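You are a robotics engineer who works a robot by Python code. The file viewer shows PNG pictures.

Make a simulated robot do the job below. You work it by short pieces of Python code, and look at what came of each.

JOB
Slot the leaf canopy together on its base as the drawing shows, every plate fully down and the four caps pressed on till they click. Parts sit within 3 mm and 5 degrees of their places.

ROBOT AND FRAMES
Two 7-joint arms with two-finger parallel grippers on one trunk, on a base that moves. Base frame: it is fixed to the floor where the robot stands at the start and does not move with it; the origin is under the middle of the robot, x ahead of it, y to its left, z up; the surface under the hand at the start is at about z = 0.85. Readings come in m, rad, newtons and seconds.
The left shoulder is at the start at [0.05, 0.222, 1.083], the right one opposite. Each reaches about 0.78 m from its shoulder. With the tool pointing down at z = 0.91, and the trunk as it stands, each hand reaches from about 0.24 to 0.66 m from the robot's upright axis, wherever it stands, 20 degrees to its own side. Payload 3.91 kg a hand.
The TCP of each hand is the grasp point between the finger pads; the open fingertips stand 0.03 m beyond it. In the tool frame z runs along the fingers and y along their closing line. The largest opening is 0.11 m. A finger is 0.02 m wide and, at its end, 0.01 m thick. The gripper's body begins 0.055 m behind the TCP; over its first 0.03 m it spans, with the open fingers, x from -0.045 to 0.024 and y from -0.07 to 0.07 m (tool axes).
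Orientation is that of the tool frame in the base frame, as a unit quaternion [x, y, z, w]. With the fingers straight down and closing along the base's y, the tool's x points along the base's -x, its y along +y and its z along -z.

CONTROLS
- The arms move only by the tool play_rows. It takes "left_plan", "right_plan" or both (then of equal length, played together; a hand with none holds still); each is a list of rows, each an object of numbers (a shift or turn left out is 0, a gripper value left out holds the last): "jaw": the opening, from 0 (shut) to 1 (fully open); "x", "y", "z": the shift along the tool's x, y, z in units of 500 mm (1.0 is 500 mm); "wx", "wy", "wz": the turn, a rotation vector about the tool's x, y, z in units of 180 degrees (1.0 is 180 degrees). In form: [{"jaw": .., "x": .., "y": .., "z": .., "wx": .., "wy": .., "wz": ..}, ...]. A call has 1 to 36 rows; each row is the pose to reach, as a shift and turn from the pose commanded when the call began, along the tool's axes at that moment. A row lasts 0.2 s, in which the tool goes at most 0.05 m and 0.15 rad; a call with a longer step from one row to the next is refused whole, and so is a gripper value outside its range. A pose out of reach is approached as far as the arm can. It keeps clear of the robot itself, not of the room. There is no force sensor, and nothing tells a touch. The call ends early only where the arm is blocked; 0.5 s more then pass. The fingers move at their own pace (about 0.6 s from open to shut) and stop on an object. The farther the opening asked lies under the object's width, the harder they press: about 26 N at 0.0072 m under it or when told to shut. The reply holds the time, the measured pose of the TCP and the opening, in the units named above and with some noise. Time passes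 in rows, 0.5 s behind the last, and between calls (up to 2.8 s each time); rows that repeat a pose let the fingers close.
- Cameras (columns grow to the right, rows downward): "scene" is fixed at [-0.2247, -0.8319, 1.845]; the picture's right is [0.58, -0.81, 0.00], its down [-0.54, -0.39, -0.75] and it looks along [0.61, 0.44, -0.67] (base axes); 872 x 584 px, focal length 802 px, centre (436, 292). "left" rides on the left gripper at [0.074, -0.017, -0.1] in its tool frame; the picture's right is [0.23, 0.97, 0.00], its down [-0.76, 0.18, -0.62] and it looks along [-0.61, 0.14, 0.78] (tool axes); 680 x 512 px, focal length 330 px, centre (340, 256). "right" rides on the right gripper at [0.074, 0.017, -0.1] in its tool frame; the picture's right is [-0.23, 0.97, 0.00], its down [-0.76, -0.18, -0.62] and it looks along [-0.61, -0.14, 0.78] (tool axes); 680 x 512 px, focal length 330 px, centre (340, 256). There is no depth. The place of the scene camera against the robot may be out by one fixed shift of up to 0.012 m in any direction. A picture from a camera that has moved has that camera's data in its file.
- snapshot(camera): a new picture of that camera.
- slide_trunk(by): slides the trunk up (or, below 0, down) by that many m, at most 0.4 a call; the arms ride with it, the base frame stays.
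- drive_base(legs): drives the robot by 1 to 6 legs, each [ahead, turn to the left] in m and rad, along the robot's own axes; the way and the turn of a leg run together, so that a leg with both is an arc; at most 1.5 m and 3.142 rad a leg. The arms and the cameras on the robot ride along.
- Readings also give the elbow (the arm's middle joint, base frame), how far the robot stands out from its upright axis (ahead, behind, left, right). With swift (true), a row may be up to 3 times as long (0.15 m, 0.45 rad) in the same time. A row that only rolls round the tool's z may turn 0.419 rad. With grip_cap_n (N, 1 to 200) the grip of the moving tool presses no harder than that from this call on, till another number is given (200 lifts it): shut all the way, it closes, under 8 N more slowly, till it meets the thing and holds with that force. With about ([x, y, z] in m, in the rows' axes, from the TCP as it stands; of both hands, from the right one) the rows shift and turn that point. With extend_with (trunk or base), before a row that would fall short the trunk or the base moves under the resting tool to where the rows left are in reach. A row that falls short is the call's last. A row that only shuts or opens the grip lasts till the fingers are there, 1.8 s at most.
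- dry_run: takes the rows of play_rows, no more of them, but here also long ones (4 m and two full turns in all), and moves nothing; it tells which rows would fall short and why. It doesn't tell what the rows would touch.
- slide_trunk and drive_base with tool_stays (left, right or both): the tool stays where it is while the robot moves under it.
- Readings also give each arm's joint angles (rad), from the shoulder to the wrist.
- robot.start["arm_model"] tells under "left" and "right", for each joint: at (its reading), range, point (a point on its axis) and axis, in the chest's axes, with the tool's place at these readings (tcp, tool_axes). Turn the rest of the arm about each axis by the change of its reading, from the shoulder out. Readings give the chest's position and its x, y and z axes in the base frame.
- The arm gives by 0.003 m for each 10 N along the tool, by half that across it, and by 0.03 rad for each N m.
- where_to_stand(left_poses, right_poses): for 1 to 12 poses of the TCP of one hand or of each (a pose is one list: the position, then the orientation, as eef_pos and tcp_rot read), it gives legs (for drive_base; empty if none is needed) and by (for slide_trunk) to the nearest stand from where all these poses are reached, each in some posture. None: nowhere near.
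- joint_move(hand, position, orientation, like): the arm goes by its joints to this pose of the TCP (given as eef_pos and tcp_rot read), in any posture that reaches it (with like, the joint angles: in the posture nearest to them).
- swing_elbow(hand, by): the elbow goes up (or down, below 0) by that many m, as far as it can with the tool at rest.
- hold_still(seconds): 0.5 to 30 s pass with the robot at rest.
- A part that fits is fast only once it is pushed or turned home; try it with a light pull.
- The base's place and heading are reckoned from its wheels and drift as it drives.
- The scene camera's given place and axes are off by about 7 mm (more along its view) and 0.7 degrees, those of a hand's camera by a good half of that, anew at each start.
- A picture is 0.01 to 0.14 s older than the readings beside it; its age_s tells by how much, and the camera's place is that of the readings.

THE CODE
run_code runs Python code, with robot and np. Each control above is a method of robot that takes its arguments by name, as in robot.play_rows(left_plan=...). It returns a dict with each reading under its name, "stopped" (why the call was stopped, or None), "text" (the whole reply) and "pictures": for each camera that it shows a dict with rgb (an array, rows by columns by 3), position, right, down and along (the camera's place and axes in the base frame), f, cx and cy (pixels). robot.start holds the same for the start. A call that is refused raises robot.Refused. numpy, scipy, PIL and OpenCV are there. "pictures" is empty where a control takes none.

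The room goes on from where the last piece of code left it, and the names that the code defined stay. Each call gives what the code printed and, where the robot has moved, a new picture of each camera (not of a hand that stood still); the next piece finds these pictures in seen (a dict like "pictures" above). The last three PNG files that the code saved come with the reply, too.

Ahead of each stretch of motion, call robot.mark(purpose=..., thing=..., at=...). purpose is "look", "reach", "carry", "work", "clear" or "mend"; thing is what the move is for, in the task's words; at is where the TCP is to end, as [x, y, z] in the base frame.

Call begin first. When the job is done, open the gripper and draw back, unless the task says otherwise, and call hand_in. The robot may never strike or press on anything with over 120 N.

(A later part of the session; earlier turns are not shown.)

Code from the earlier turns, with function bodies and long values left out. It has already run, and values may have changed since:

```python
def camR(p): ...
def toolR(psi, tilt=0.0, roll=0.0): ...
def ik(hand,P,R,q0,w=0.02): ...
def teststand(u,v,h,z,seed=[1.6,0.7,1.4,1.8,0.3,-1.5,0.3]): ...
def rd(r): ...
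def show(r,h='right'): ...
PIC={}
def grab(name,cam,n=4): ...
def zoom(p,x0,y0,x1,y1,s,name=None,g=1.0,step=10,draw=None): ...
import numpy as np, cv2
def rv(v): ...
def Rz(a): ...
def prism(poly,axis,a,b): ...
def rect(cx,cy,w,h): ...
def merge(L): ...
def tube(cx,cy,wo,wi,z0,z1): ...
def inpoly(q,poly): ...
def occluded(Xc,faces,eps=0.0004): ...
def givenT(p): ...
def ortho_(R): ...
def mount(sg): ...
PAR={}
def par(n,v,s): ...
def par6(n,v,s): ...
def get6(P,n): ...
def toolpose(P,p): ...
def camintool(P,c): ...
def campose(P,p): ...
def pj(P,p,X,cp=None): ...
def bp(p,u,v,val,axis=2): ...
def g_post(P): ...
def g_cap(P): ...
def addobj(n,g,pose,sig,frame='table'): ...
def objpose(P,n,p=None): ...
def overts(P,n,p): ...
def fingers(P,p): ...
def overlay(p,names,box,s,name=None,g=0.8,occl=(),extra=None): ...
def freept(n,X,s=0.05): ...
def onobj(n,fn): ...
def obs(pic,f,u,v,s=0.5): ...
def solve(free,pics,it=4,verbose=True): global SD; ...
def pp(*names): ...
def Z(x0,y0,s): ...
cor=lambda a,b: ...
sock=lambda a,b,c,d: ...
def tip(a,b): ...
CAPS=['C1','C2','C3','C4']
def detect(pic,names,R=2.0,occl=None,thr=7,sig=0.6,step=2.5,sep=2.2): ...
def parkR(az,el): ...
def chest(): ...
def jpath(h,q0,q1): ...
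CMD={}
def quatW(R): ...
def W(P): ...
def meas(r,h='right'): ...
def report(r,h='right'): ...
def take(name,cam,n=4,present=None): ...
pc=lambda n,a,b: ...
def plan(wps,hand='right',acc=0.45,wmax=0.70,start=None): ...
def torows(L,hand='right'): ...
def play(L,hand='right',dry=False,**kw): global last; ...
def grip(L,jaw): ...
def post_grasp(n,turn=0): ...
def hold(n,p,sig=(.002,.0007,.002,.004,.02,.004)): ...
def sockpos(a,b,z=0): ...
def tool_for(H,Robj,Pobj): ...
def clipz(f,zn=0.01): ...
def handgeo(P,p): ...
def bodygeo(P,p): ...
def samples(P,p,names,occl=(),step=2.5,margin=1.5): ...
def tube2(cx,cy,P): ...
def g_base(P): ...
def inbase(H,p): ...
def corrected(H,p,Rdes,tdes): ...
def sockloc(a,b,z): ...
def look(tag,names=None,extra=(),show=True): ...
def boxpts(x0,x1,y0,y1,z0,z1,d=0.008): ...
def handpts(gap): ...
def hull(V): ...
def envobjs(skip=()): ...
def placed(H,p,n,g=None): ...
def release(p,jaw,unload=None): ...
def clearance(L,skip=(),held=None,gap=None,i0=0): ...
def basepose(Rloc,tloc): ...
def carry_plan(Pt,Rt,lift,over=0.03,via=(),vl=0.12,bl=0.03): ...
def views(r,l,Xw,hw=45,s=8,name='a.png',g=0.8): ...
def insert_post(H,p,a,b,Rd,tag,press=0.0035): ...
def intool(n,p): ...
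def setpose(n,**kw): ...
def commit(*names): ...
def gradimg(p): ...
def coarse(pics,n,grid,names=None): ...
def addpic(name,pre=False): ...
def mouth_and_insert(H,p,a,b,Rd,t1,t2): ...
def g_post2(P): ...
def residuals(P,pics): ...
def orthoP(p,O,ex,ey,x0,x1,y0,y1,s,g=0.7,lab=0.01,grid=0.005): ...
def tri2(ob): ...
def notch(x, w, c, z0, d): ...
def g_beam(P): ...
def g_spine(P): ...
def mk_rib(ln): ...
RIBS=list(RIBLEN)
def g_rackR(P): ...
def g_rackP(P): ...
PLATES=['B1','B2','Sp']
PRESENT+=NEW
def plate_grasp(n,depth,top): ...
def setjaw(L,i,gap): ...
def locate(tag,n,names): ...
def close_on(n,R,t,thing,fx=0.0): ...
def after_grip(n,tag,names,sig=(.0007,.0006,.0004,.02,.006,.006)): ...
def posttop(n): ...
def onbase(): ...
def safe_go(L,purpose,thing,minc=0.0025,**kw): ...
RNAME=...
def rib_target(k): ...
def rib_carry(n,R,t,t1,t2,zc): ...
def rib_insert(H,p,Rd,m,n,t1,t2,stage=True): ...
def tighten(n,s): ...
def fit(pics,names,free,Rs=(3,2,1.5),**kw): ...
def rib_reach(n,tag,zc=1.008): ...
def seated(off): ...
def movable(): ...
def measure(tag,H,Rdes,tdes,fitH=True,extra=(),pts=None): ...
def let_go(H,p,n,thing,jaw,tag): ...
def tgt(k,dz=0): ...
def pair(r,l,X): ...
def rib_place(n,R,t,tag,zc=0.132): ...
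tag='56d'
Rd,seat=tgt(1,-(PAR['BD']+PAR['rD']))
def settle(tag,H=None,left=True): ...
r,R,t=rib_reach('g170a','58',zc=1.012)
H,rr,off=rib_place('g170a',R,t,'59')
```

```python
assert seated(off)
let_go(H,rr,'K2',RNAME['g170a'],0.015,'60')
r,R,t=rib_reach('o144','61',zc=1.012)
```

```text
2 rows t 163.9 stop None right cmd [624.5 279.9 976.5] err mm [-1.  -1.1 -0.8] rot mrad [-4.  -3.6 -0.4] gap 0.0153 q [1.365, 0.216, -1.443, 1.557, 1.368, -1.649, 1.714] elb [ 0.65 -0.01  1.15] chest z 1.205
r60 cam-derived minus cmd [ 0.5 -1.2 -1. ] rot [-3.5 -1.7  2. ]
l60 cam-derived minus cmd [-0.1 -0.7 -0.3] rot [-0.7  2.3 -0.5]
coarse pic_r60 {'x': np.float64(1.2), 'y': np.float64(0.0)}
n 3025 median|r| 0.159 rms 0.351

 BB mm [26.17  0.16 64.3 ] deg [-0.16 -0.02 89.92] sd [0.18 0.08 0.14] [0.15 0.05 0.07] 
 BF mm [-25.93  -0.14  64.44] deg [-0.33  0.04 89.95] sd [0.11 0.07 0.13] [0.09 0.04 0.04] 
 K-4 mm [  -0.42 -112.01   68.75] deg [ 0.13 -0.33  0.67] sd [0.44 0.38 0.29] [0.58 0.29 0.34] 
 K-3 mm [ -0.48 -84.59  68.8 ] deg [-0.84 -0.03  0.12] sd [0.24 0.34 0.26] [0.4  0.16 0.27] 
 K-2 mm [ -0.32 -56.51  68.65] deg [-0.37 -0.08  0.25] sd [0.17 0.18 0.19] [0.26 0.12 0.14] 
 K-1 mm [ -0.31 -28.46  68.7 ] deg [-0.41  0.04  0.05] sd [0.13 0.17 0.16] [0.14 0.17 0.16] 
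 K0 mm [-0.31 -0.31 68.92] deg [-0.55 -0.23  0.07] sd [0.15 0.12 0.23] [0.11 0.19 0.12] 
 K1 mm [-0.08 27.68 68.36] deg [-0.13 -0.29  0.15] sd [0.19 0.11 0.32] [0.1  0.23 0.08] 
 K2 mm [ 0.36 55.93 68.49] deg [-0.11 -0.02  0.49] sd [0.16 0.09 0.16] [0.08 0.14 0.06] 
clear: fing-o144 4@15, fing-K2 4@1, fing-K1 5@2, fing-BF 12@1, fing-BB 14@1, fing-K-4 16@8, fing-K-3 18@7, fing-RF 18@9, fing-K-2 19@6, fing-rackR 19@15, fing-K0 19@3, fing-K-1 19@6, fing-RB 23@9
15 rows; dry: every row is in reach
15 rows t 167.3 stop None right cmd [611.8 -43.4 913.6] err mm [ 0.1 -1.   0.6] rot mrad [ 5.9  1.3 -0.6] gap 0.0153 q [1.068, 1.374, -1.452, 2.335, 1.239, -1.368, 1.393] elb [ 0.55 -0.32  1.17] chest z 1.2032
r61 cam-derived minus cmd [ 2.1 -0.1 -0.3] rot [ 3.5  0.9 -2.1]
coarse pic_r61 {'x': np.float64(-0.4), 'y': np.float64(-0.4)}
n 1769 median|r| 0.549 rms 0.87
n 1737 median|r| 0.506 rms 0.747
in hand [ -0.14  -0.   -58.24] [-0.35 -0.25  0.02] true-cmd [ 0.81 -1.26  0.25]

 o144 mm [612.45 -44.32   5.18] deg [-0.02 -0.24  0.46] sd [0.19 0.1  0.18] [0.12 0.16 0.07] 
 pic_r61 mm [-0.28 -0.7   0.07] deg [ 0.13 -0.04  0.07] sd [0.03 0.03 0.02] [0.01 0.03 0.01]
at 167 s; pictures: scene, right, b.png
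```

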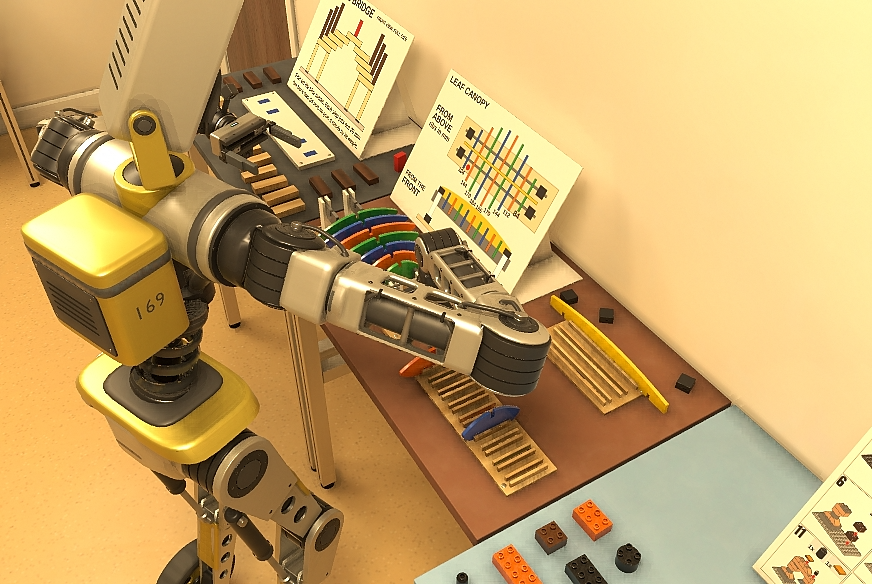

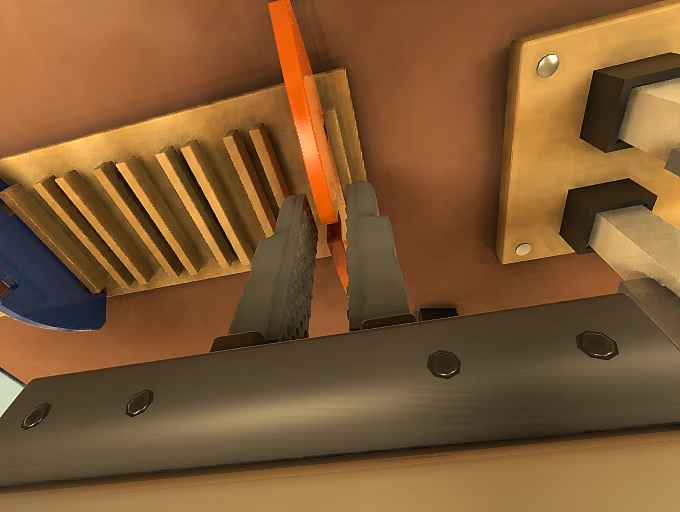

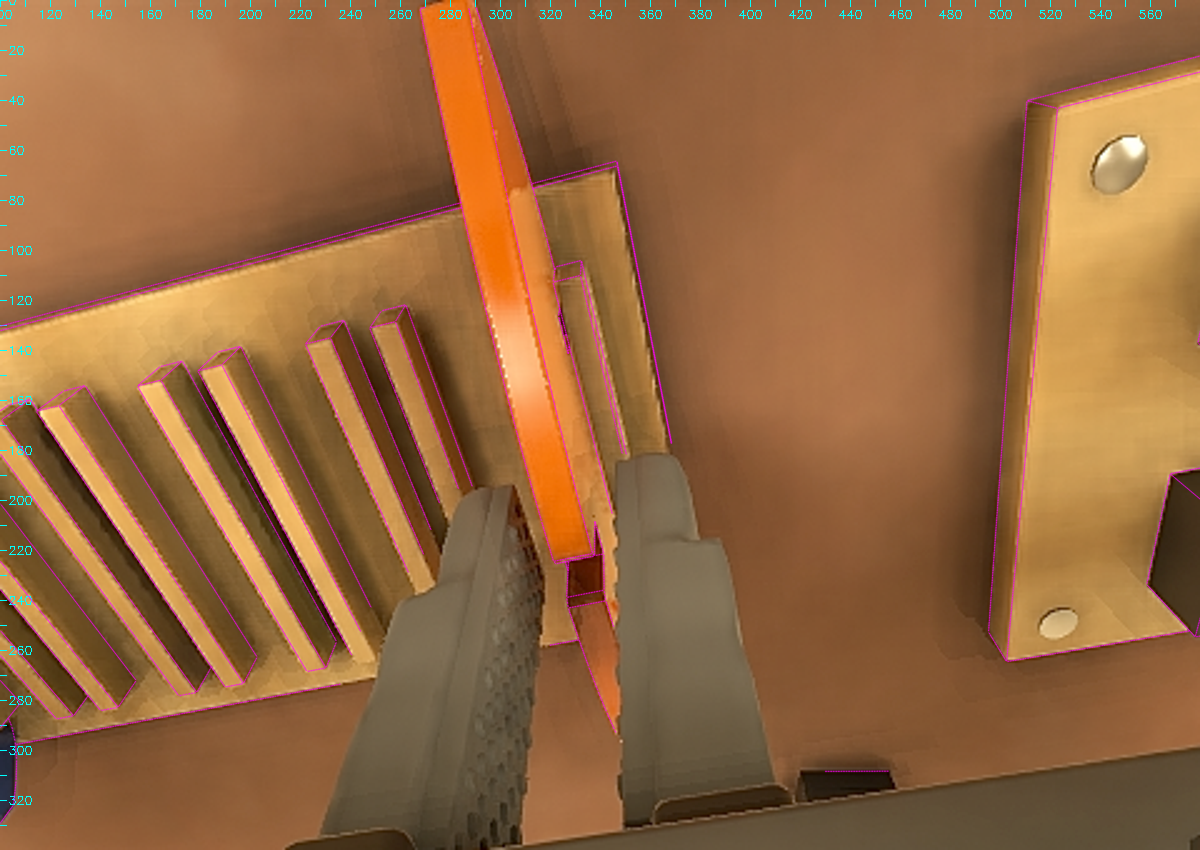

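```python
H,rr,off=rib_place('o144',R,t,'62'); print(off)
```

```text
2 rows t 168.0 stop None right cmd [611.8 -42.9 913.6] err mm [-0.2 -1.3  0.7] rot mrad [ 5.9  1.3 -0.6] gap 0.0053 q [1.068, 1.372, -1.452, 2.337, 1.239, -1.368, 1.395] elb [ 0.54 -0.32  1.17] chest z 1.2032
r62a cam-derived minus cmd [ 0.  -1.6  0.6] rot [ 3.7  2.3 -0.2]
coarse pic_r62a {'x': np.float64(0.4), 'y': np.float64(0.8)}
n 1630 median|r| 0.597 rms 0.941

 ho144 mm [  0.14  -0.64 -58.2 ] deg [-0.3  -0.26  0.03] sd [0. 0. 0.] [0. 0. 0.] 
coarse ho144 {'y': np.float64(0.1)}
n 1792 median|r| 0.55 rms 0.915

 ho144 mm [ -0.15  -0.29 -58.31] deg [ 0.05 -0.29  0.07] sd [0.17 0.12 0.31] [0.12 0.31 0.1 ] 
clear: part-BF 3@18, part-BB 4@18, fing-K2 12@18, part-K2 15@15, part-K0 17@12, part-K1 18@13, part-K-1 18@12, part-K-2 18@11, part-K-3 18@10, part-K-4 18@10, part-rackR 19@3
18 rows; dry: every row is in reach
18 rows t 171.9 stop None right cmd [ 625.4  307.9 1007. ] err mm [-0.1 -1.   0.5] rot mrad [-3.9 -2.  -0.4] gap 0.0053 q [1.44, 0.119, -1.429, 1.433, 1.428, -1.679, 1.7] elb [0.64 0.02 1.17] chest z 1.2062
r62b cam-derived minus cmd [ 0.4 -0.8  0.9] rot [-2.  -2.  -0.7]
l62b cam-derived minus cmd [ 0.2  0.1 -0.1] rot [-1.3  2.7 -1. ]
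coarse pic_r62b {'x': np.float64(0.0), 'y': np.float64(0.8)}
n 2715 median|r| 0.185 rms 0.44
OFFSET mm [0.31 0.16 4.61] deg [-0.22 -0.04 -0.05] true-cmd [0.08 0.48 1.44]

 ho144 mm [ -0.03  -0.45 -58.58] deg [-0.07 -0.27  0.08] sd [0.12 0.08 0.16] [0.09 0.14 0.07] 
 pic_r62b mm [-0.11  1.38  0.77] deg [ 0.01  0.05 -0.05] sd [0.12 0.12 0.11] [0.04 0.05 0.04] 
 BB mm [26.33  0.19 64.41] deg [-0.54 -0.03 89.94] sd [0.17 0.11 0.2 ] [0.2  0.05 0.06] 
 BF mm [-25.95  -0.06  64.44] deg [-0.3   0.04 89.95] sd [0.12 0.09 0.16] [0.13 0.05 0.05] 
  ends [array([0.31, 0.14, 4.63]), array([0.31, 0.18, 4.6 ])]
9 rows t 174.1 stop None right cmd [625.1 307.5 972.7] err mm [0.1 0.8 4.4] rot mrad [ 2.5 -2.5 -3.2] gap 0.0053 q [1.384, 0.122, -1.459, 1.424, 1.377, -1.627, 1.691] elb [0.64 0.02 1.15] chest z 1.2056
r62d cam-derived minus cmd [1.1 0.8 3.9] rot [ 1.4 -4.1 -3.3]
l62d cam-derived minus cmd [-0.6 -1.5  0.4] rot [-1.4 -0.4 -0. ]
coarse pic_r62d {'x': np.float64(-0.4), 'y': np.float64(-0.8)}
n 2667 median|r| 0.179 rms 0.384
OFFSET mm [ 0.14  0.22 -0.32] deg [ 0.07 -0.18  0.1 ] true-cmd [0.29 0.76 4.51]

 ho144 mm [ -0.16  -0.46 -58.59] deg [-0.09 -0.29  0.1 ] sd [0.14 0.1  0.19] [0.1  0.2  0.08] 
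 pic_r62d mm [-0.32 -0.04  0.38] deg [-0.09  0.03  0.02] sd [0.1  0.09 0.1 ] [0.04 0.05 0.04] 
 BB mm [26.41  0.19 64.29] deg [-0.66 -0.02 89.91] sd [0.22 0.1  0.18] [0.18 0.05 0.09] 
 BF mm [-25.91   0.24  64.3 ] deg [-0.26  0.03 89.91] sd [0.12 0.08 0.15] [0.1  0.05 0.05] 
  ends [array([ 0.14,  0.27, -0.24]), array([ 0.14,  0.18, -0.4 ])]
[ 0.0001  0.0002 -0.0003]
at 174 s; pictures: scene, right, a.png
```

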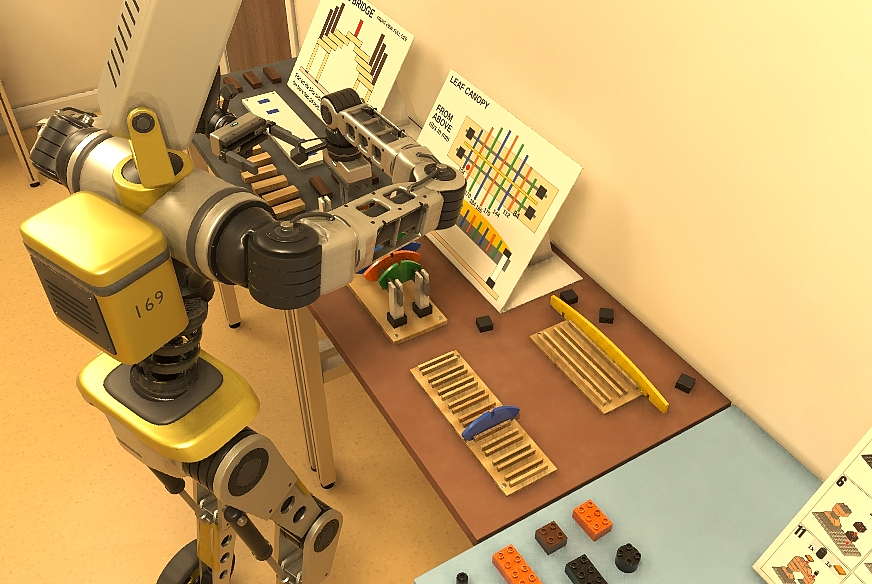

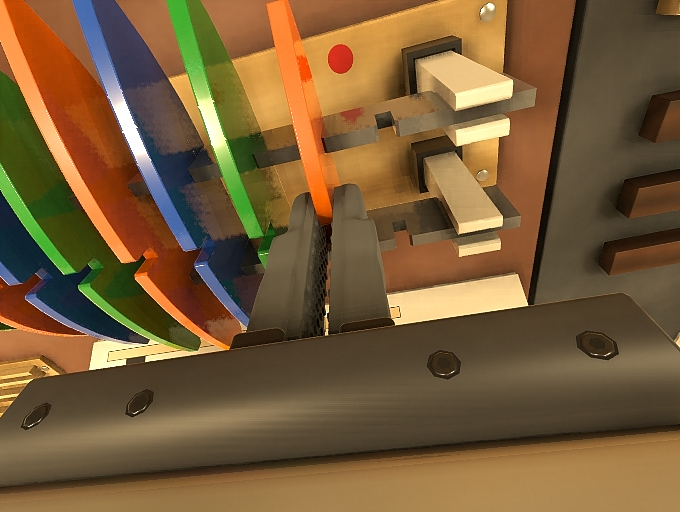

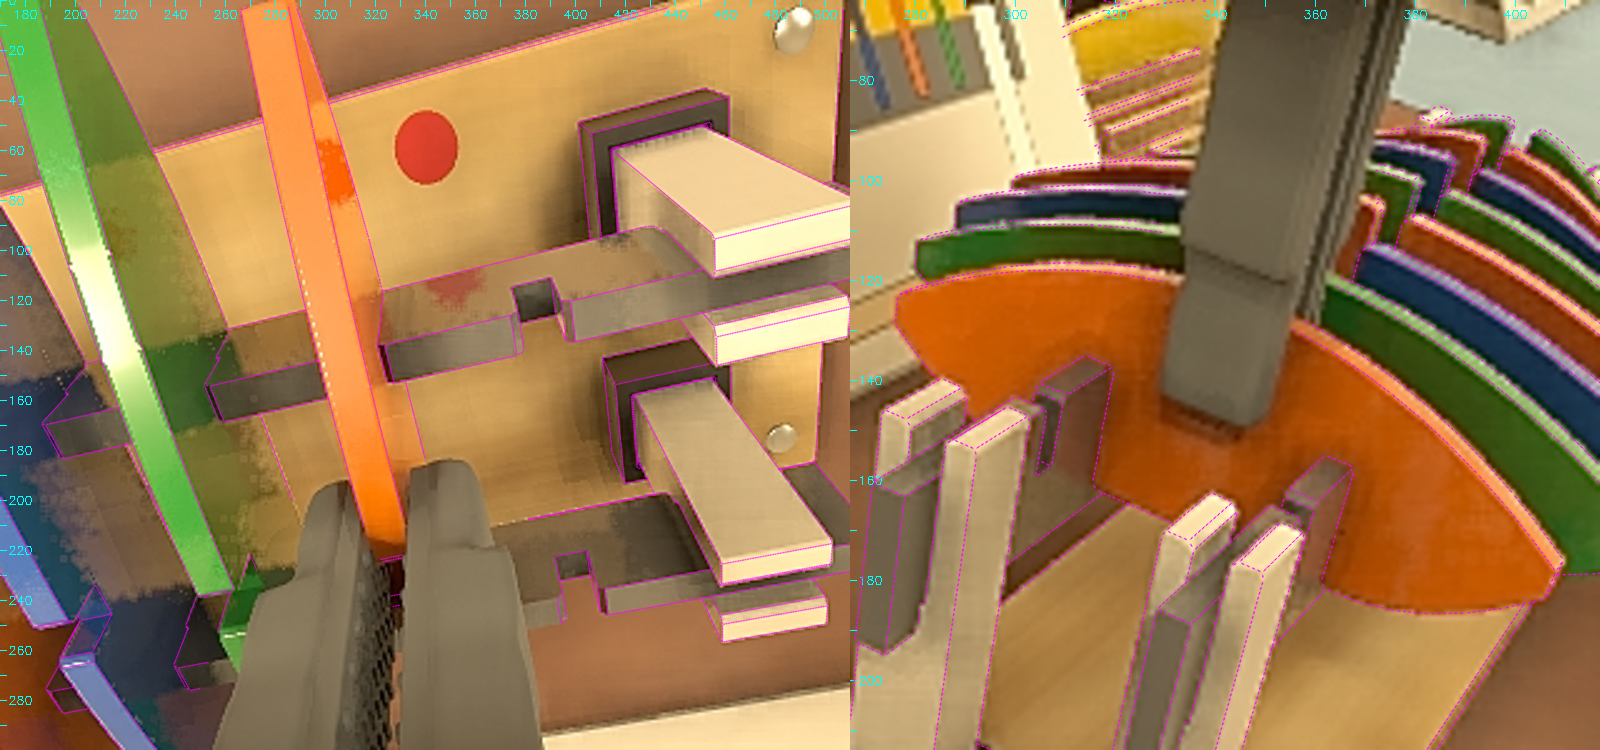

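```python
assert seated(off)
let_go(H,rr,'K3',RNAME['o144'],0.015,'63')
r,R,t=rib_reach('b104','64',zc=1.012)
```

```text
2 rows t 174.8 stop None right cmd [625.1 307.5 976.7] err mm [ 0.2 -0.9 -0.3] rot mrad [ 2.9 -4.4 -1.3] gap 0.0151 q [1.384, 0.127, -1.459, 1.44, 1.375, -1.627, 1.698] elb [0.64 0.02 1.15] chest z 1.2062
r63 cam-derived minus cmd [-0.3 -1.   0.8] rot [ 1.6 -4.1 -1.6]
l63 cam-derived minus cmd [ 0.3 -0.7 -0. ] rot [-1.2  1.4  1.3]
coarse pic_r63 {'x': np.float64(-0.4), 'y': np.float64(0.8)}
n 2662 median|r| 0.177 rms 0.395

 BB mm [26.37  0.18 64.27] deg [-0.45 -0.02 89.97] sd [0.21 0.11 0.18] [0.19 0.05 0.08] 
 BF mm [-25.84   0.33  64.26] deg [-0.31  0.02 89.94] sd [0.12 0.08 0.15] [0.1  0.05 0.05] 
 K-4 mm [  -0.46 -112.03   68.77] deg [ 0.22 -0.33  0.66] sd [0.6 0.4 0.4] [0.69 0.29 0.34] 
 K-3 mm [ -0.65 -84.55  68.69] deg [-1.03 -0.02  0.07] sd [0.4  0.37 0.27] [0.49 0.28 0.34] 
 K-2 mm [ -0.28 -56.38  68.45] deg [-0.46 -0.08 -0.  ] sd [0.24 0.34 0.26] [0.39 0.16 0.27] 
 K-1 mm [ -0.44 -27.87  68.79] deg [-0.43 -0.05 -0.09] sd [0.2  0.23 0.23] [0.27 0.17 0.2 ] 
 K0 mm [-0.19 -0.08 68.5 ] deg [-0.4  -0.17 -0.12] sd [0.14 0.17 0.19] [0.16 0.17 0.16] 
 K1 mm [-0.1  27.93 68.5 ] deg [-0.29 -0.14 -0.13] sd [0.14 0.13 0.23] [0.12 0.2  0.13] 
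 K2 mm [ 0.12 56.   68.39] deg [-0.35 -0.16  0.18] sd [0.17 0.1  0.19] [0.1  0.19 0.08] 
 K3 mm [ 0.21 84.5  68.43] deg [-0.08 -0.15  0.03] sd [0.12 0.09 0.16] [0.09 0.19 0.07] 
clear: fing-b104 4@19, fing-K3 4@2, fing-K2 5@2, fing-BB 13@1, fing-BF 13@1, fing-K-4 17@8, fing-K-3 17@8, fing-K-2 19@7, fing-rackR 19@19, fing-K-1 19@6, fing-K1 19@3, fing-K0 20@6, fing-RF 25@9, fing-RB 25@9
19 rows; dry: every row is in reach
19 rows t 179.0 stop None right cmd [ 613.1 -203.6  913.4] err mm [-0.5 -0.2 -1.1] rot mrad [ 2.4 -1.5 -3.8] gap 0.0151 q [1.143, 1.888, -1.653, 2.232, 1.363, -1.105, 0.792] elb [ 0.42 -0.38  1.24] chest z 1.2059
r64 cam-derived minus cmd [ 1.  -0.6 -0.7] rot [ 1.1 -1.6 -2.4]
coarse pic_r64 {'x': np.float64(0.0), 'y': np.float64(-1.2)}
n 1939 median|r| 0.797 rms 0.926
n 1948 median|r| 0.762 rms 0.919
in hand [ -0.05   0.11 -56.42] [-0.48  0.21 -0.02] true-cmd [ 0.23 -1.44 -1.75]

 b104 mm [ 613.54 -204.77    4.84] deg [-0.27 -0.1   0.4 ] sd [0.13 0.17 0.17] [0.21 0.16 0.11] 
 pic_r64 mm [-0.04 -1.03 -0.85] deg [ 0.15 -0.21  0.1 ] sd [0.04 0.02 0.02] [0.01 0.03 0.01]
at 179 s; pictures: scene, right, b.png
```

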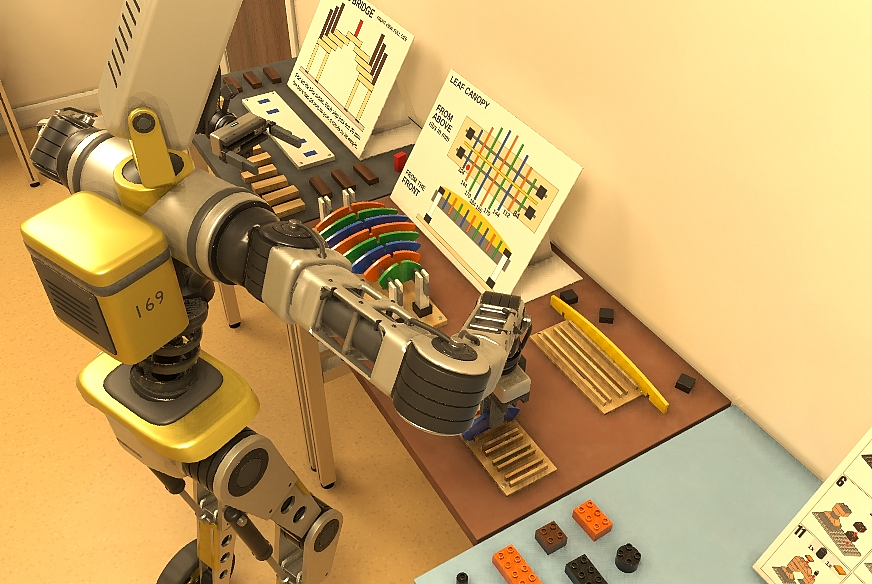

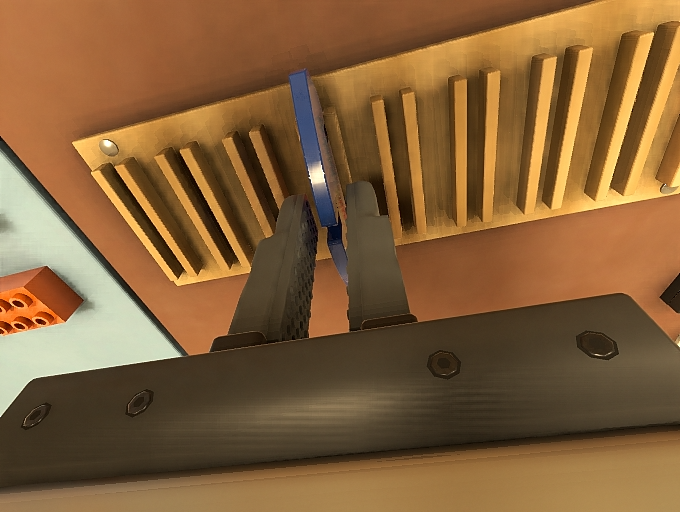

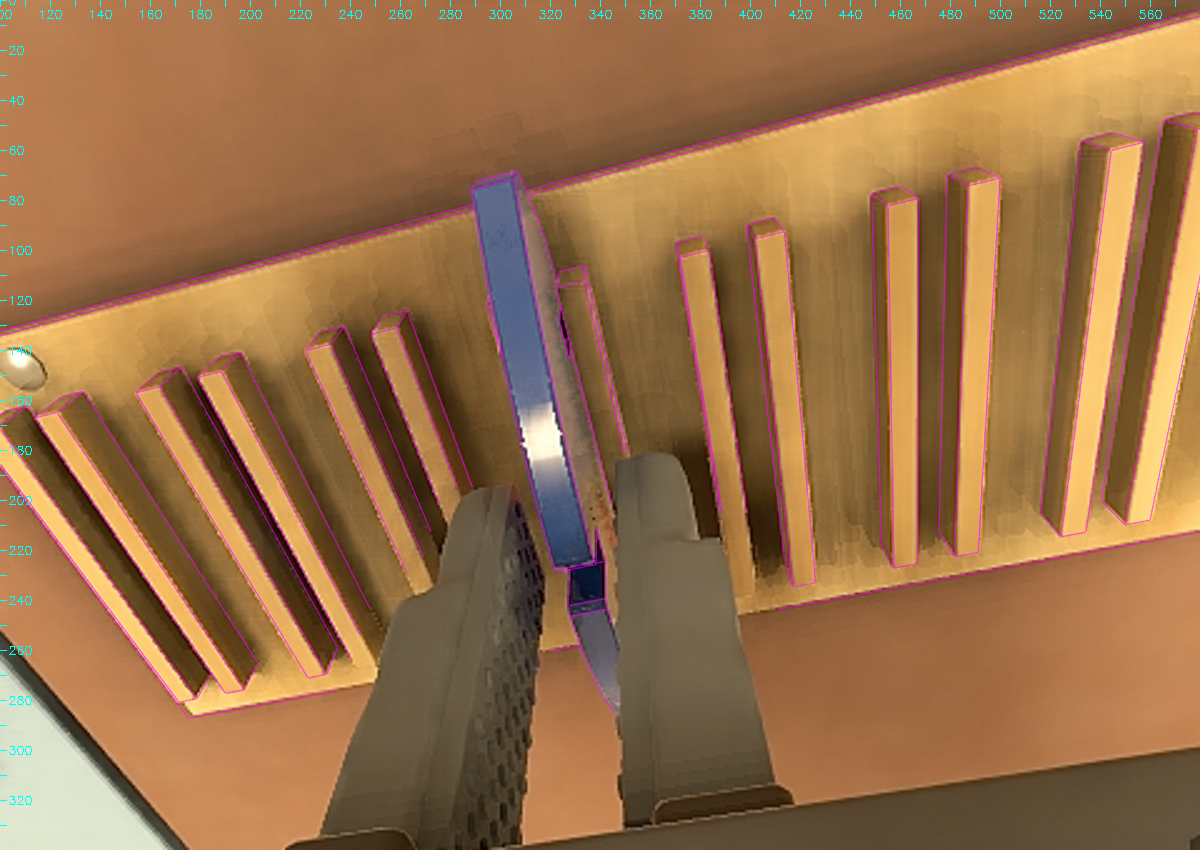

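```python
H,rr,off=rib_place('b104',R,t,'65'); print(off)
```

```text
2 rows t 179.7 stop None right cmd [ 613.1 -203.   913.4] err mm [ 0.3  0.1 -0.5] rot mrad [ 2.4 -1.5 -1.8] gap 0.0054 q [1.143, 1.887, -1.649, 2.238, 1.361, -1.108, 0.798] elb [ 0.42 -0.38  1.24] chest z 1.2059
r65a cam-derived minus cmd [ 0.4 -0.1  0.2] rot [ 1.7 -1.4 -1.1]
coarse pic_r65a {'x': np.float64(-0.4), 'y': np.float64(-0.8)}
n 1899 median|r| 0.818 rms 0.944

 hb104 mm [  0.05  -1.34 -57.31] deg [-0.45  0.25 -0.06] sd [0. 0. 0.] [0. 0. 0.] 
coarse hb104 {'y': np.float64(0.7)}
n 1974 median|r| 0.802 rms 0.937

 hb104 mm [  0.25  -0.73 -57.57] deg [-0.97  0.27  0.25] sd [0.18 0.26 0.33] [0.27 0.32 0.2 ] 
clear: part-BB 3@22, part-BF 4@22, fing-K3 11@22, part-K3 15@19, part-K2 18@17, part-K1 18@16, part-K0 18@16, part-K-1 19@15, part-rackR 19@3, part-K-2 19@14, part-K-3 19@13, part-K-4 20@13, part-LF 20@22, part-LB 20@21, fing-LF 24@22, fing-LB 24@22
22 rows; dry: every row is in reach
22 rows t 184.6 stop None right cmd [ 624.3  335.6 1006.2] err mm [ 1.3 -0.3 -0.4] rot mrad [-2.1  1.7  0.7] gap 0.0054 q [1.473, 0.033, -1.452, 1.312, 1.442, -1.644, 1.676] elb [0.64 0.05 1.18] chest z 1.2012
r65b cam-derived minus cmd [2.5 0.5 1.2] rot [-2.7 -0.1  2.6]
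l65b cam-derived minus cmd [ 0.3 -0.7 -0. ] rot [-0.9  1.4  1.4]
coarse pic_r65b {'x': np.float64(0.0), 'y': np.float64(0.4)}
n 2425 median|r| 0.19 rms 0.429
OFFSET mm [1.62 0.67 4.76] deg [ 0.33 -0.17 -0.26] true-cmd [1.8  0.78 1.1 ]

 hb104 mm [  0.04  -0.7  -57.39] deg [-0.49  0.09 -0.03] sd [0.1  0.1  0.16] [0.12 0.2  0.12] 
 pic_r65b mm [-0.14  0.67  0.7 ] deg [ 0.    0.01 -0.07] sd [0.12 0.13 0.11] [0.05 0.05 0.04] 
 BB mm [26.47  0.21 64.28] deg [-0.66 -0.03 89.98] sd [0.22 0.13 0.2 ] [0.26 0.05 0.09] 
 BF mm [-25.83   0.26  64.26] deg [-0.31  0.02 89.96] sd [0.14 0.11 0.19] [0.14 0.05 0.05] 
  ends [array([1.62, 0.55, 4.84]), array([1.62, 0.78, 4.69])]
4 rows t 185.6 stop None right cmd [622.9 335.2 994. ] err mm [ 1.  -0.3  1.5] rot mrad [ 2.2 -3.6 -3.8] gap 0.0054 q [1.452, 0.037, -1.464, 1.323, 1.424, -1.627, 1.682] elb [0.64 0.04 1.17] chest z 1.2012
r65c cam-derived minus cmd [ 2.2 -0.6  1.6] rot [ 2.8 -3.1 -3.8]
l65c cam-derived minus cmd [ 0.3 -0.7 -0. ] rot [-0.9  1.3  1.4]
coarse pic_r65c {'x': np.float64(-0.4), 'y': np.float64(0.8)}
n 2306 median|r| 0.179 rms 0.413
OFFSET mm [-0.51 -0.12 18.91] deg [ 0.32 -0.2  -0.21] true-cmd [1.06 0.38 1.31]

 hb104 mm [  0.04  -0.7  -57.39] deg [-0.49  0.09 -0.03] sd [0. 0. 0.] [0. 0. 0.] 
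 pic_r65c mm [-0.55  0.84 -0.25] deg [ 0.02 -0.01  0.04] sd [0.11 0.12 0.11] [0.05 0.05 0.04] 
 BB mm [26.45  0.2  64.29] deg [-0.78 -0.04 89.99] sd [0.26 0.14 0.2 ] [0.26 0.05 0.1 ] 
 BF mm [-25.86   0.35  64.25] deg [-0.34  0.02 89.93] sd [0.14 0.12 0.17] [0.14 0.05 0.05] 
  ends [array([-0.51, -0.22, 19.  ]), array([-0.51, -0.03, 18.82])]
6 rows t 187.0 stop None right cmd [623.5 335.6 971.6] err mm [-0.8 -0.3  4.3] rot mrad [ 3.6 -6.   2.8] gap 0.0054 q [1.419, 0.028, -1.484, 1.302, 1.398, -1.602, 1.665] elb [0.63 0.04 1.16] chest z 1.2013
r65d cam-derived minus cmd [ 1.5 -0.5  5. ] rot [ 2.6 -4.9  1.5]
l65d cam-derived minus cmd [ 0.1 -1.   0.4] rot [-0.2  0.9  1.3]
coarse pic_r65d {'x': np.float64(0.0), 'y': np.float64(1.2)}
n 2334 median|r| 0.174 rms 0.4
OFFSET mm [-0.31  0.09 -0.11] deg [-0.02 -0.12  0.07] true-cmd [0.33 0.64 4.6 ]

 hb104 mm [  0.07  -0.75 -57.4 ] deg [-0.48  0.06 -0.13] sd [0.12 0.14 0.16] [0.15 0.24 0.13] 
 pic_r65d mm [-0.05  1.03 -0.1 ] deg [-0.    0.   -0.01] sd [0.1 0.1 0.1] [0.04 0.05 0.04] 
 BB mm [26.31  0.35 64.18] deg [-0.58 -0.04 90.12] sd [0.3  0.11 0.18] [0.29 0.05 0.11] 
 BF mm [-26.06   0.32  64.17] deg [-0.47  0.03 90.02] sd [0.14 0.09 0.16] [0.12 0.05 0.05] 
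  ends [array([-0.31,  0.12, -0.05]), array([-0.31,  0.06, -0.17])]
[-0.0003  0.0001 -0.0001]
at 187 s; pictures: scene, right, a.png
```

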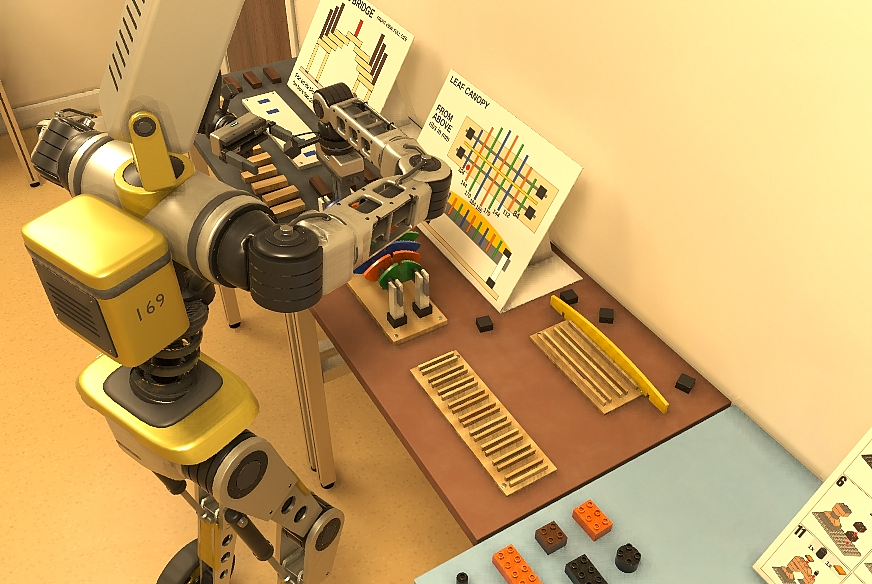

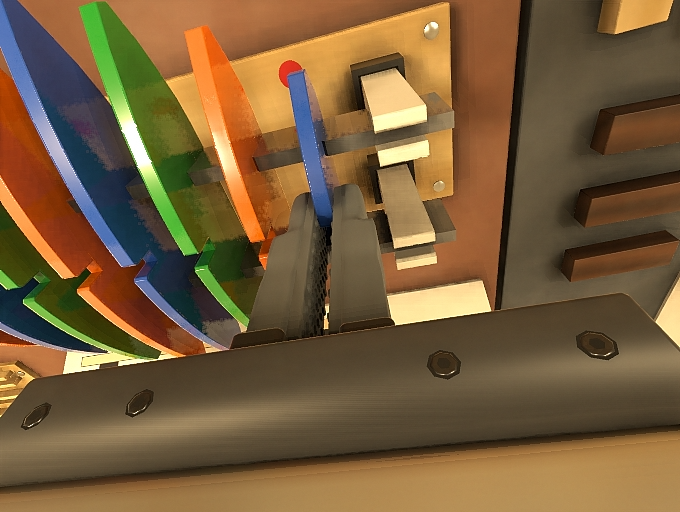

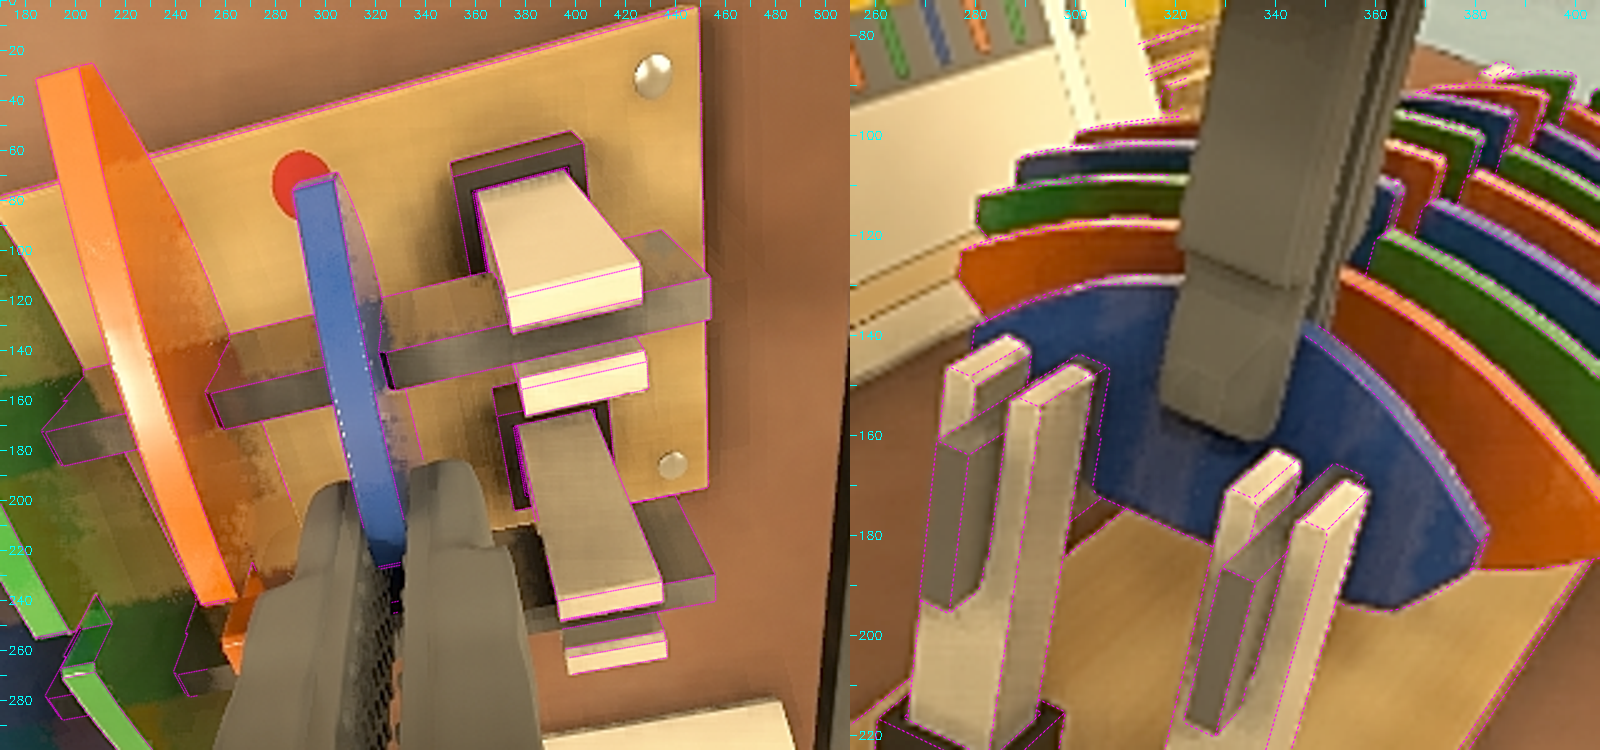

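```python
assert seated(off)
let_go(H,rr,'K4',RNAME['b104'],0.015,'66')
print({k:round(v*1e3,2) for k,v in PAR.items() if '.' not in k})
pp('Sp','rackP',*CAPS)
```

```text
2 rows t 187.7 stop None right cmd [623.5 335.6 975.7] err mm [-0.7 -0.1  0.2] rot mrad [ 3.6 -6.   2.8] gap 0.0155 q [1.419, 0.028, -1.484, 1.304, 1.398, -1.604, 1.665] elb [0.63 0.04 1.16] chest z 1.2011
r66 cam-derived minus cmd [ 1.5 -0.5  0.9] rot [ 1.8 -4.3  1.7]
l66 cam-derived minus cmd [ 0.2 -0.8 -0. ] rot [-1.2  1.3  1.3]
coarse pic_r66 {'x': np.float64(-0.4), 'y': np.float64(1.2)}
n 2300 median|r| 0.18 rms 0.404

 BB mm [26.32  0.27 64.14] deg [-0.46 -0.06 90.05] sd [0.33 0.1  0.17] [0.43 0.05 0.11] 
 BF mm [-26.     0.3   64.19] deg [-0.38  0.03 89.96] sd [0.14 0.09 0.15] [0.12 0.05 0.05] 
 K-4 mm [  -0.57 -112.02   68.73] deg [ 0.22 -0.32  0.67] sd [0.6 0.4 0.4] [0.69 0.29 0.34] 
 K-3 mm [ -0.74 -84.52  68.58] deg [-1.   -0.02  0.05] sd [0.5  0.4  0.31] [0.67 0.28 0.34] 
 K-2 mm [ -0.53 -56.32  68.51] deg [-0.6  -0.08  0.1 ] sd [0.46 0.37 0.26] [0.47 0.26 0.33] 
 K-1 mm [ -0.71 -27.75  68.81] deg [-0.57  0.08 -0.25] sd [0.24 0.34 0.26] [0.38 0.18 0.27] 
 K0 mm [-0.64  0.22 68.8 ] deg [-0.68 -0.07 -0.18] sd [0.2  0.26 0.24] [0.28 0.18 0.21] 
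 K1 mm [-0.1  28.14 68.42] deg [-0.11 -0.21  0.04] sd [0.12 0.16 0.18] [0.17 0.17 0.16] 
 K2 mm [ 0.04 55.99 68.45] deg [-0.44 -0.2   0.16] sd [0.1  0.11 0.17] [0.1  0.17 0.11] 
 K3 mm [ 0.01 84.3  68.35] deg [-0.41 -0.22  0.01] sd [0.12 0.11 0.19] [0.1  0.2  0.09] 
 K4 mm [ -0.41 112.64  68.57] deg [-0.18 -0.09  0.1 ] sd [0.12 0.1  0.15] [0.11 0.21 0.08] 
{'zt': np.float64(850.4), 'bL': np.float64(370.64), 'bW': np.float64(109.67), 'bH': np.float64(11.13), 'sU': np.float64(26.12), 'sV': np.float64(144.51), 'sO': np.float64(26.51), 'sI': np.float64(18.73), 'sH': np.float64(18.17), 'pW': np.float64(18.07), 'pH': np.float64(89.27), 'pS': np.float64(6.54), 'pD': np.float64(31.84), 'cW': np.float64(24.24), 'cH': np.float64(14.25), 'fW': 20.0, 'fZ': np.float64(29.77), 'fG': np.float64(0.49), 'sT': np.float64(19.6), 'sC': np.float64(0.97), 'pCo': np.float64(0.45), 'pCi': np.float64(1.2), 'pCh': np.float64(1.21), 'th': np.float64(6.04), 'nW': np.float64(6.43), 'nC': np.float64(1.21), 'pitch': np.float64(28.04), 'BL': np.float64(328.66), 'BH': np.float64(30.48), 'BD': np.float64(14.06), 'BnW': np.float64(18.75), 'BnD': np.float64(5.12), 'SL': np.float64(300.61), 'SH': np.float64(36.55), 'SE': np.float64(20.33), 'SD': np.float64(10.05), 'rH': np.float64(46.45), 'rT': np.float64(22.36), 'rB': np.float64(16.38), 'rF': np.float64(32.35), 'rD': np.float64(12.14), 'rE': np.float64(11.96), 'rk': np.float64(4.96), 'krU': 92.5, 'krV': 290.5, 'krL': np.float64(67.6), 'krH': np.float64(14.49), 'krG': np.float64(7.14), 'krW': np.float64(4.6), 'kpU': np.float64(100.11), 'kpV': np.float64(203.79), 'kpL': np.float64(180.31), 'kpP': np.float64(33.99)}

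 Sp mm [ 872.76 -165.54    5.08] deg [-0.35 -0.05 90.47] sd [0. 0. 0.] [0. 0. 0.] 
 rackP mm [ 838.58 -165.76    0.  ] deg [0.   0.   0.42] sd [0. 0. 0.] [0. 0. 0.] 
 C1 mm [735.03   0.43   0.  ] deg [  0.     0.   -12.49] sd [0. 0. 0.] [0. 0. 0.] 
 C2 mm [908.83 -18.56   0.  ] deg [ 0.    0.   -9.58] sd [0. 0. 0.] [0. 0. 0.] 
 C3 mm [936.76 -91.92   0.  ] deg [  0.    0.  -38.3] sd [0. 0. 0.] [0. 0. 0.] 
 C4 mm [ 945.56 -285.2     0.  ] deg [ 0.    0.   24.11] sd [0. 0. 0.] [0. 0. 0.]
at 188 s; pictures: scene, right
```

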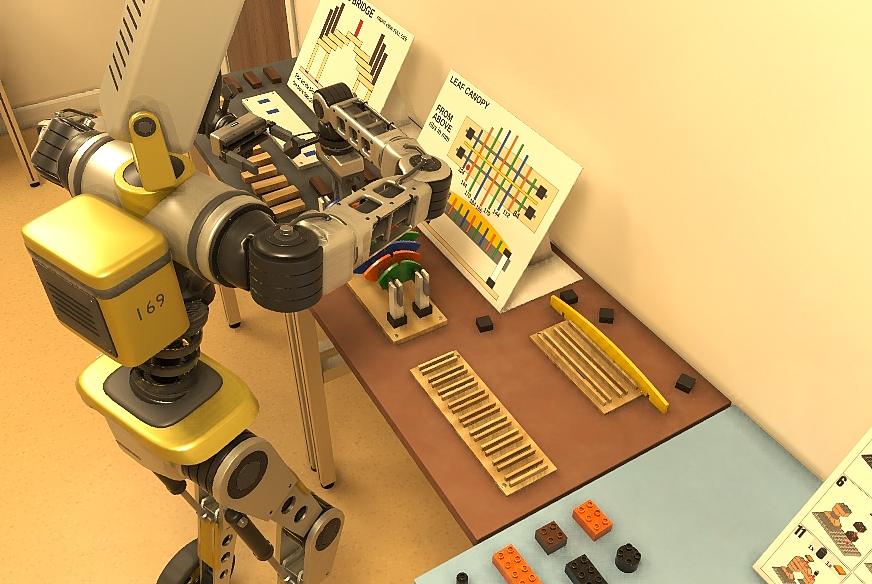

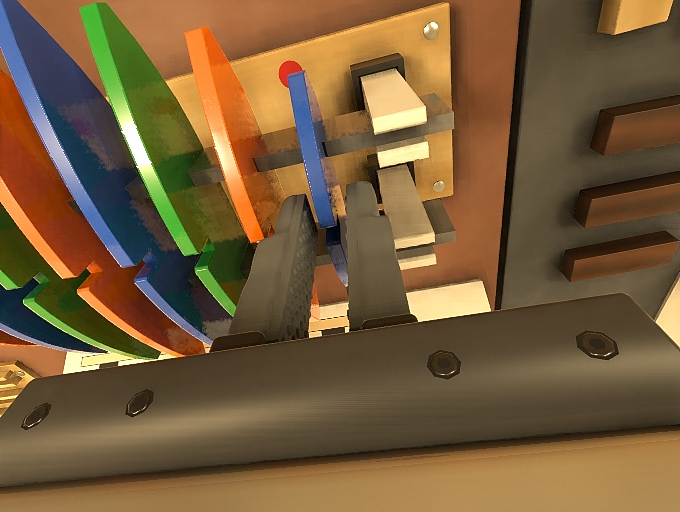

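```python
Pg,Rg=plate_grasp('Sp',0.0125,PAR['SH']); print(Pg); P0=CMD['right'][1]
L=plan([dict(P=[P0[0],P0[1],1.018],v=0.10,b=0.016),dict(P=[0.64,0.04,1.014],R=toolR(35),b=0.07),dict(P=Pg+[0,0,0.055],R=Rg,b=0.03),dict(P=Pg,v=0.07)])
L=setjaw(L,8,0.018)
clearance(L,i0=1); r=play(L,dry=True)
for P,R,j in L: print((P*1e3).round(1),j)
```

```text
[ 0.8725 -0.1656  0.9095]
clear: fing-K4 4@2, fing-K3 4@2, fing-Sp 6@22, fing-LF 6@1, fing-LB 8@1, fing-BF 12@1, fing-BB 14@1, fing-rackP 15@22, fing-K-4 18@9, fing-K-3 19@9, fing-K-2 20@8, fing-K-1 20@7, fing-K0 20@7, fing-K2 21@3, fing-K1 21@6
22 rows; dry: every row is in reach
[623.5 335.6 987.7] None
[ 623.5  335.2 1006.9] None
[ 624.5  318.3 1017.8] None
[ 626.5  281.2 1017.3] None
[ 628.9  239.1 1016.7] None
[ 631.2  196.9 1016.1] None
[ 633.6  154.8 1015.6] None
[ 635.9  112.6 1015. ] None
[ 642.5   71.1 1013.5] 0.018
[ 659.3   32.6 1009.9] 0.018
[ 685.4    0.1 1004.3] 0.018
[716.5 -27.6 997.7] 0.018
[747.7 -55.3 991.1] 0.018
[779.  -82.9 984.4] 0.018
[ 810.2 -110.5  977.8] 0.018
[ 838.9 -135.8  971.7] 0.018
[ 859.1 -153.7  966.4] 0.018
[ 868.7 -162.2  956.6] 0.018
[ 872.1 -165.2  944.1] 0.018
[ 872.5 -165.6  930.7] 0.018
[ 872.5 -165.6  917.2] 0.018
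[ 872.5 -165.6  909.5] 0.018
at 188 s; pictures: scene
```

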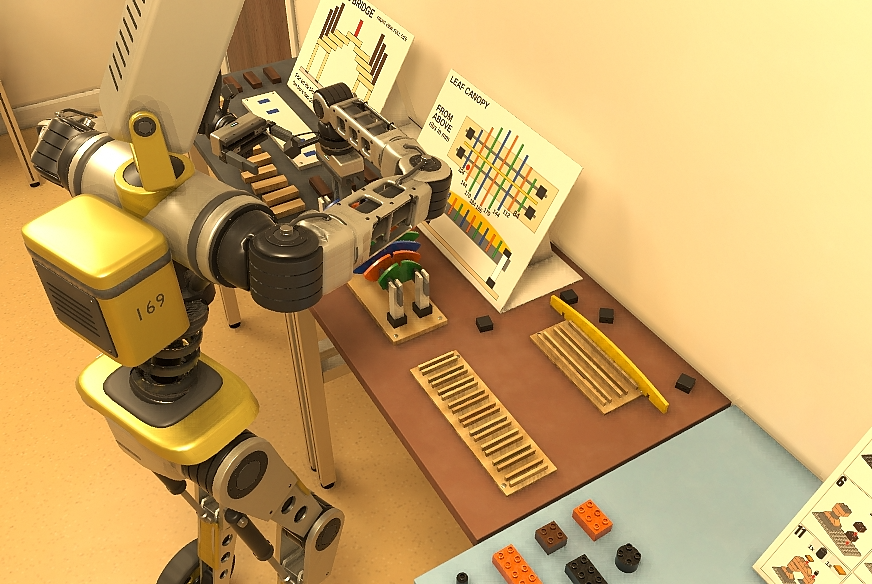

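```python
print(list(envobjs(()).keys()), list(handpts(0.018).keys()))
assert 'easel' in ' '.join(envobjs(()).keys()).lower()
safe_go(L,'reach','yellow spine',i0=1,minc=0.002)
r,R,t=locate('67','Sp',PLATES+['rackP']+RIBS+CAPS); overlay(r,PRESENT,(0,0,680,340),2.2,'b.png')
```

```text
['wall', 'easel', 'table', 'base', 'C1', 'C2', 'C3', 'C4', 'LB', 'LF', 'RB', 'RF', 'Sp', 'rackR', 'rackP', 'BB', 'BF', 'K-4', 'K-3', 'K-2', 'K-1', 'K0', 'K1', 'K2', 'K3', 'K4'] ['fing', 'body', 'cam']
clear: fing-K4 4@2, fing-K3 4@2, fing-Sp 6@22, fing-LF 6@1, fing-LB 8@1, fing-BF 12@1, fing-BB 14@1, fing-rackP 15@22, fing-K-4 18@9, fing-K-3 19@9, fing-K-2 20@8, fing-K-1 20@7, fing-K0 20@7, fing-K2 21@3, fing-K1 21@6
22 rows; dry: every row is in reach
22 rows t 192.6 stop None right cmd [ 872.5 -165.6  909.5] err mm [-1.2 -0.6 -0.6] rot mrad [ 0.   0.  -2.4] gap 0.0185 q [1.241, 1.094, -1.422, 1.087, 1.504, -1.372, -1.176] elb [ 0.6  -0.26  1.16] chest z 1.2048
r67 cam-derived minus cmd [-0.6  0.2 -0.2] rot [-0.4  0.3 -4.3]
coarse pic_r67 {'x': np.float64(0.4), 'y': np.float64(-2.0)}
n 1410 median|r| 0.697 rms 0.994
n 1398 median|r| 0.667 rms 0.93
in hand [  0.91  -1.04 -53.01] [-0.25 -0.17  0.17] true-cmd [-0.58 -0.81 -1.04]

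 Sp mm [ 872.8  -165.58    5.07] deg [-0.04 -0.05 90.45] sd [0.13 0.39 0.19] [0.21 0.17 0.05] 
 pic_r67 mm [ 0.34 -0.59 -0.65] deg [-0.09  0.2   0.06] sd [0.04 0.37 0.06] [0.04 0.04 0.02]
at 193 s; pictures: scene, right, b.png
```

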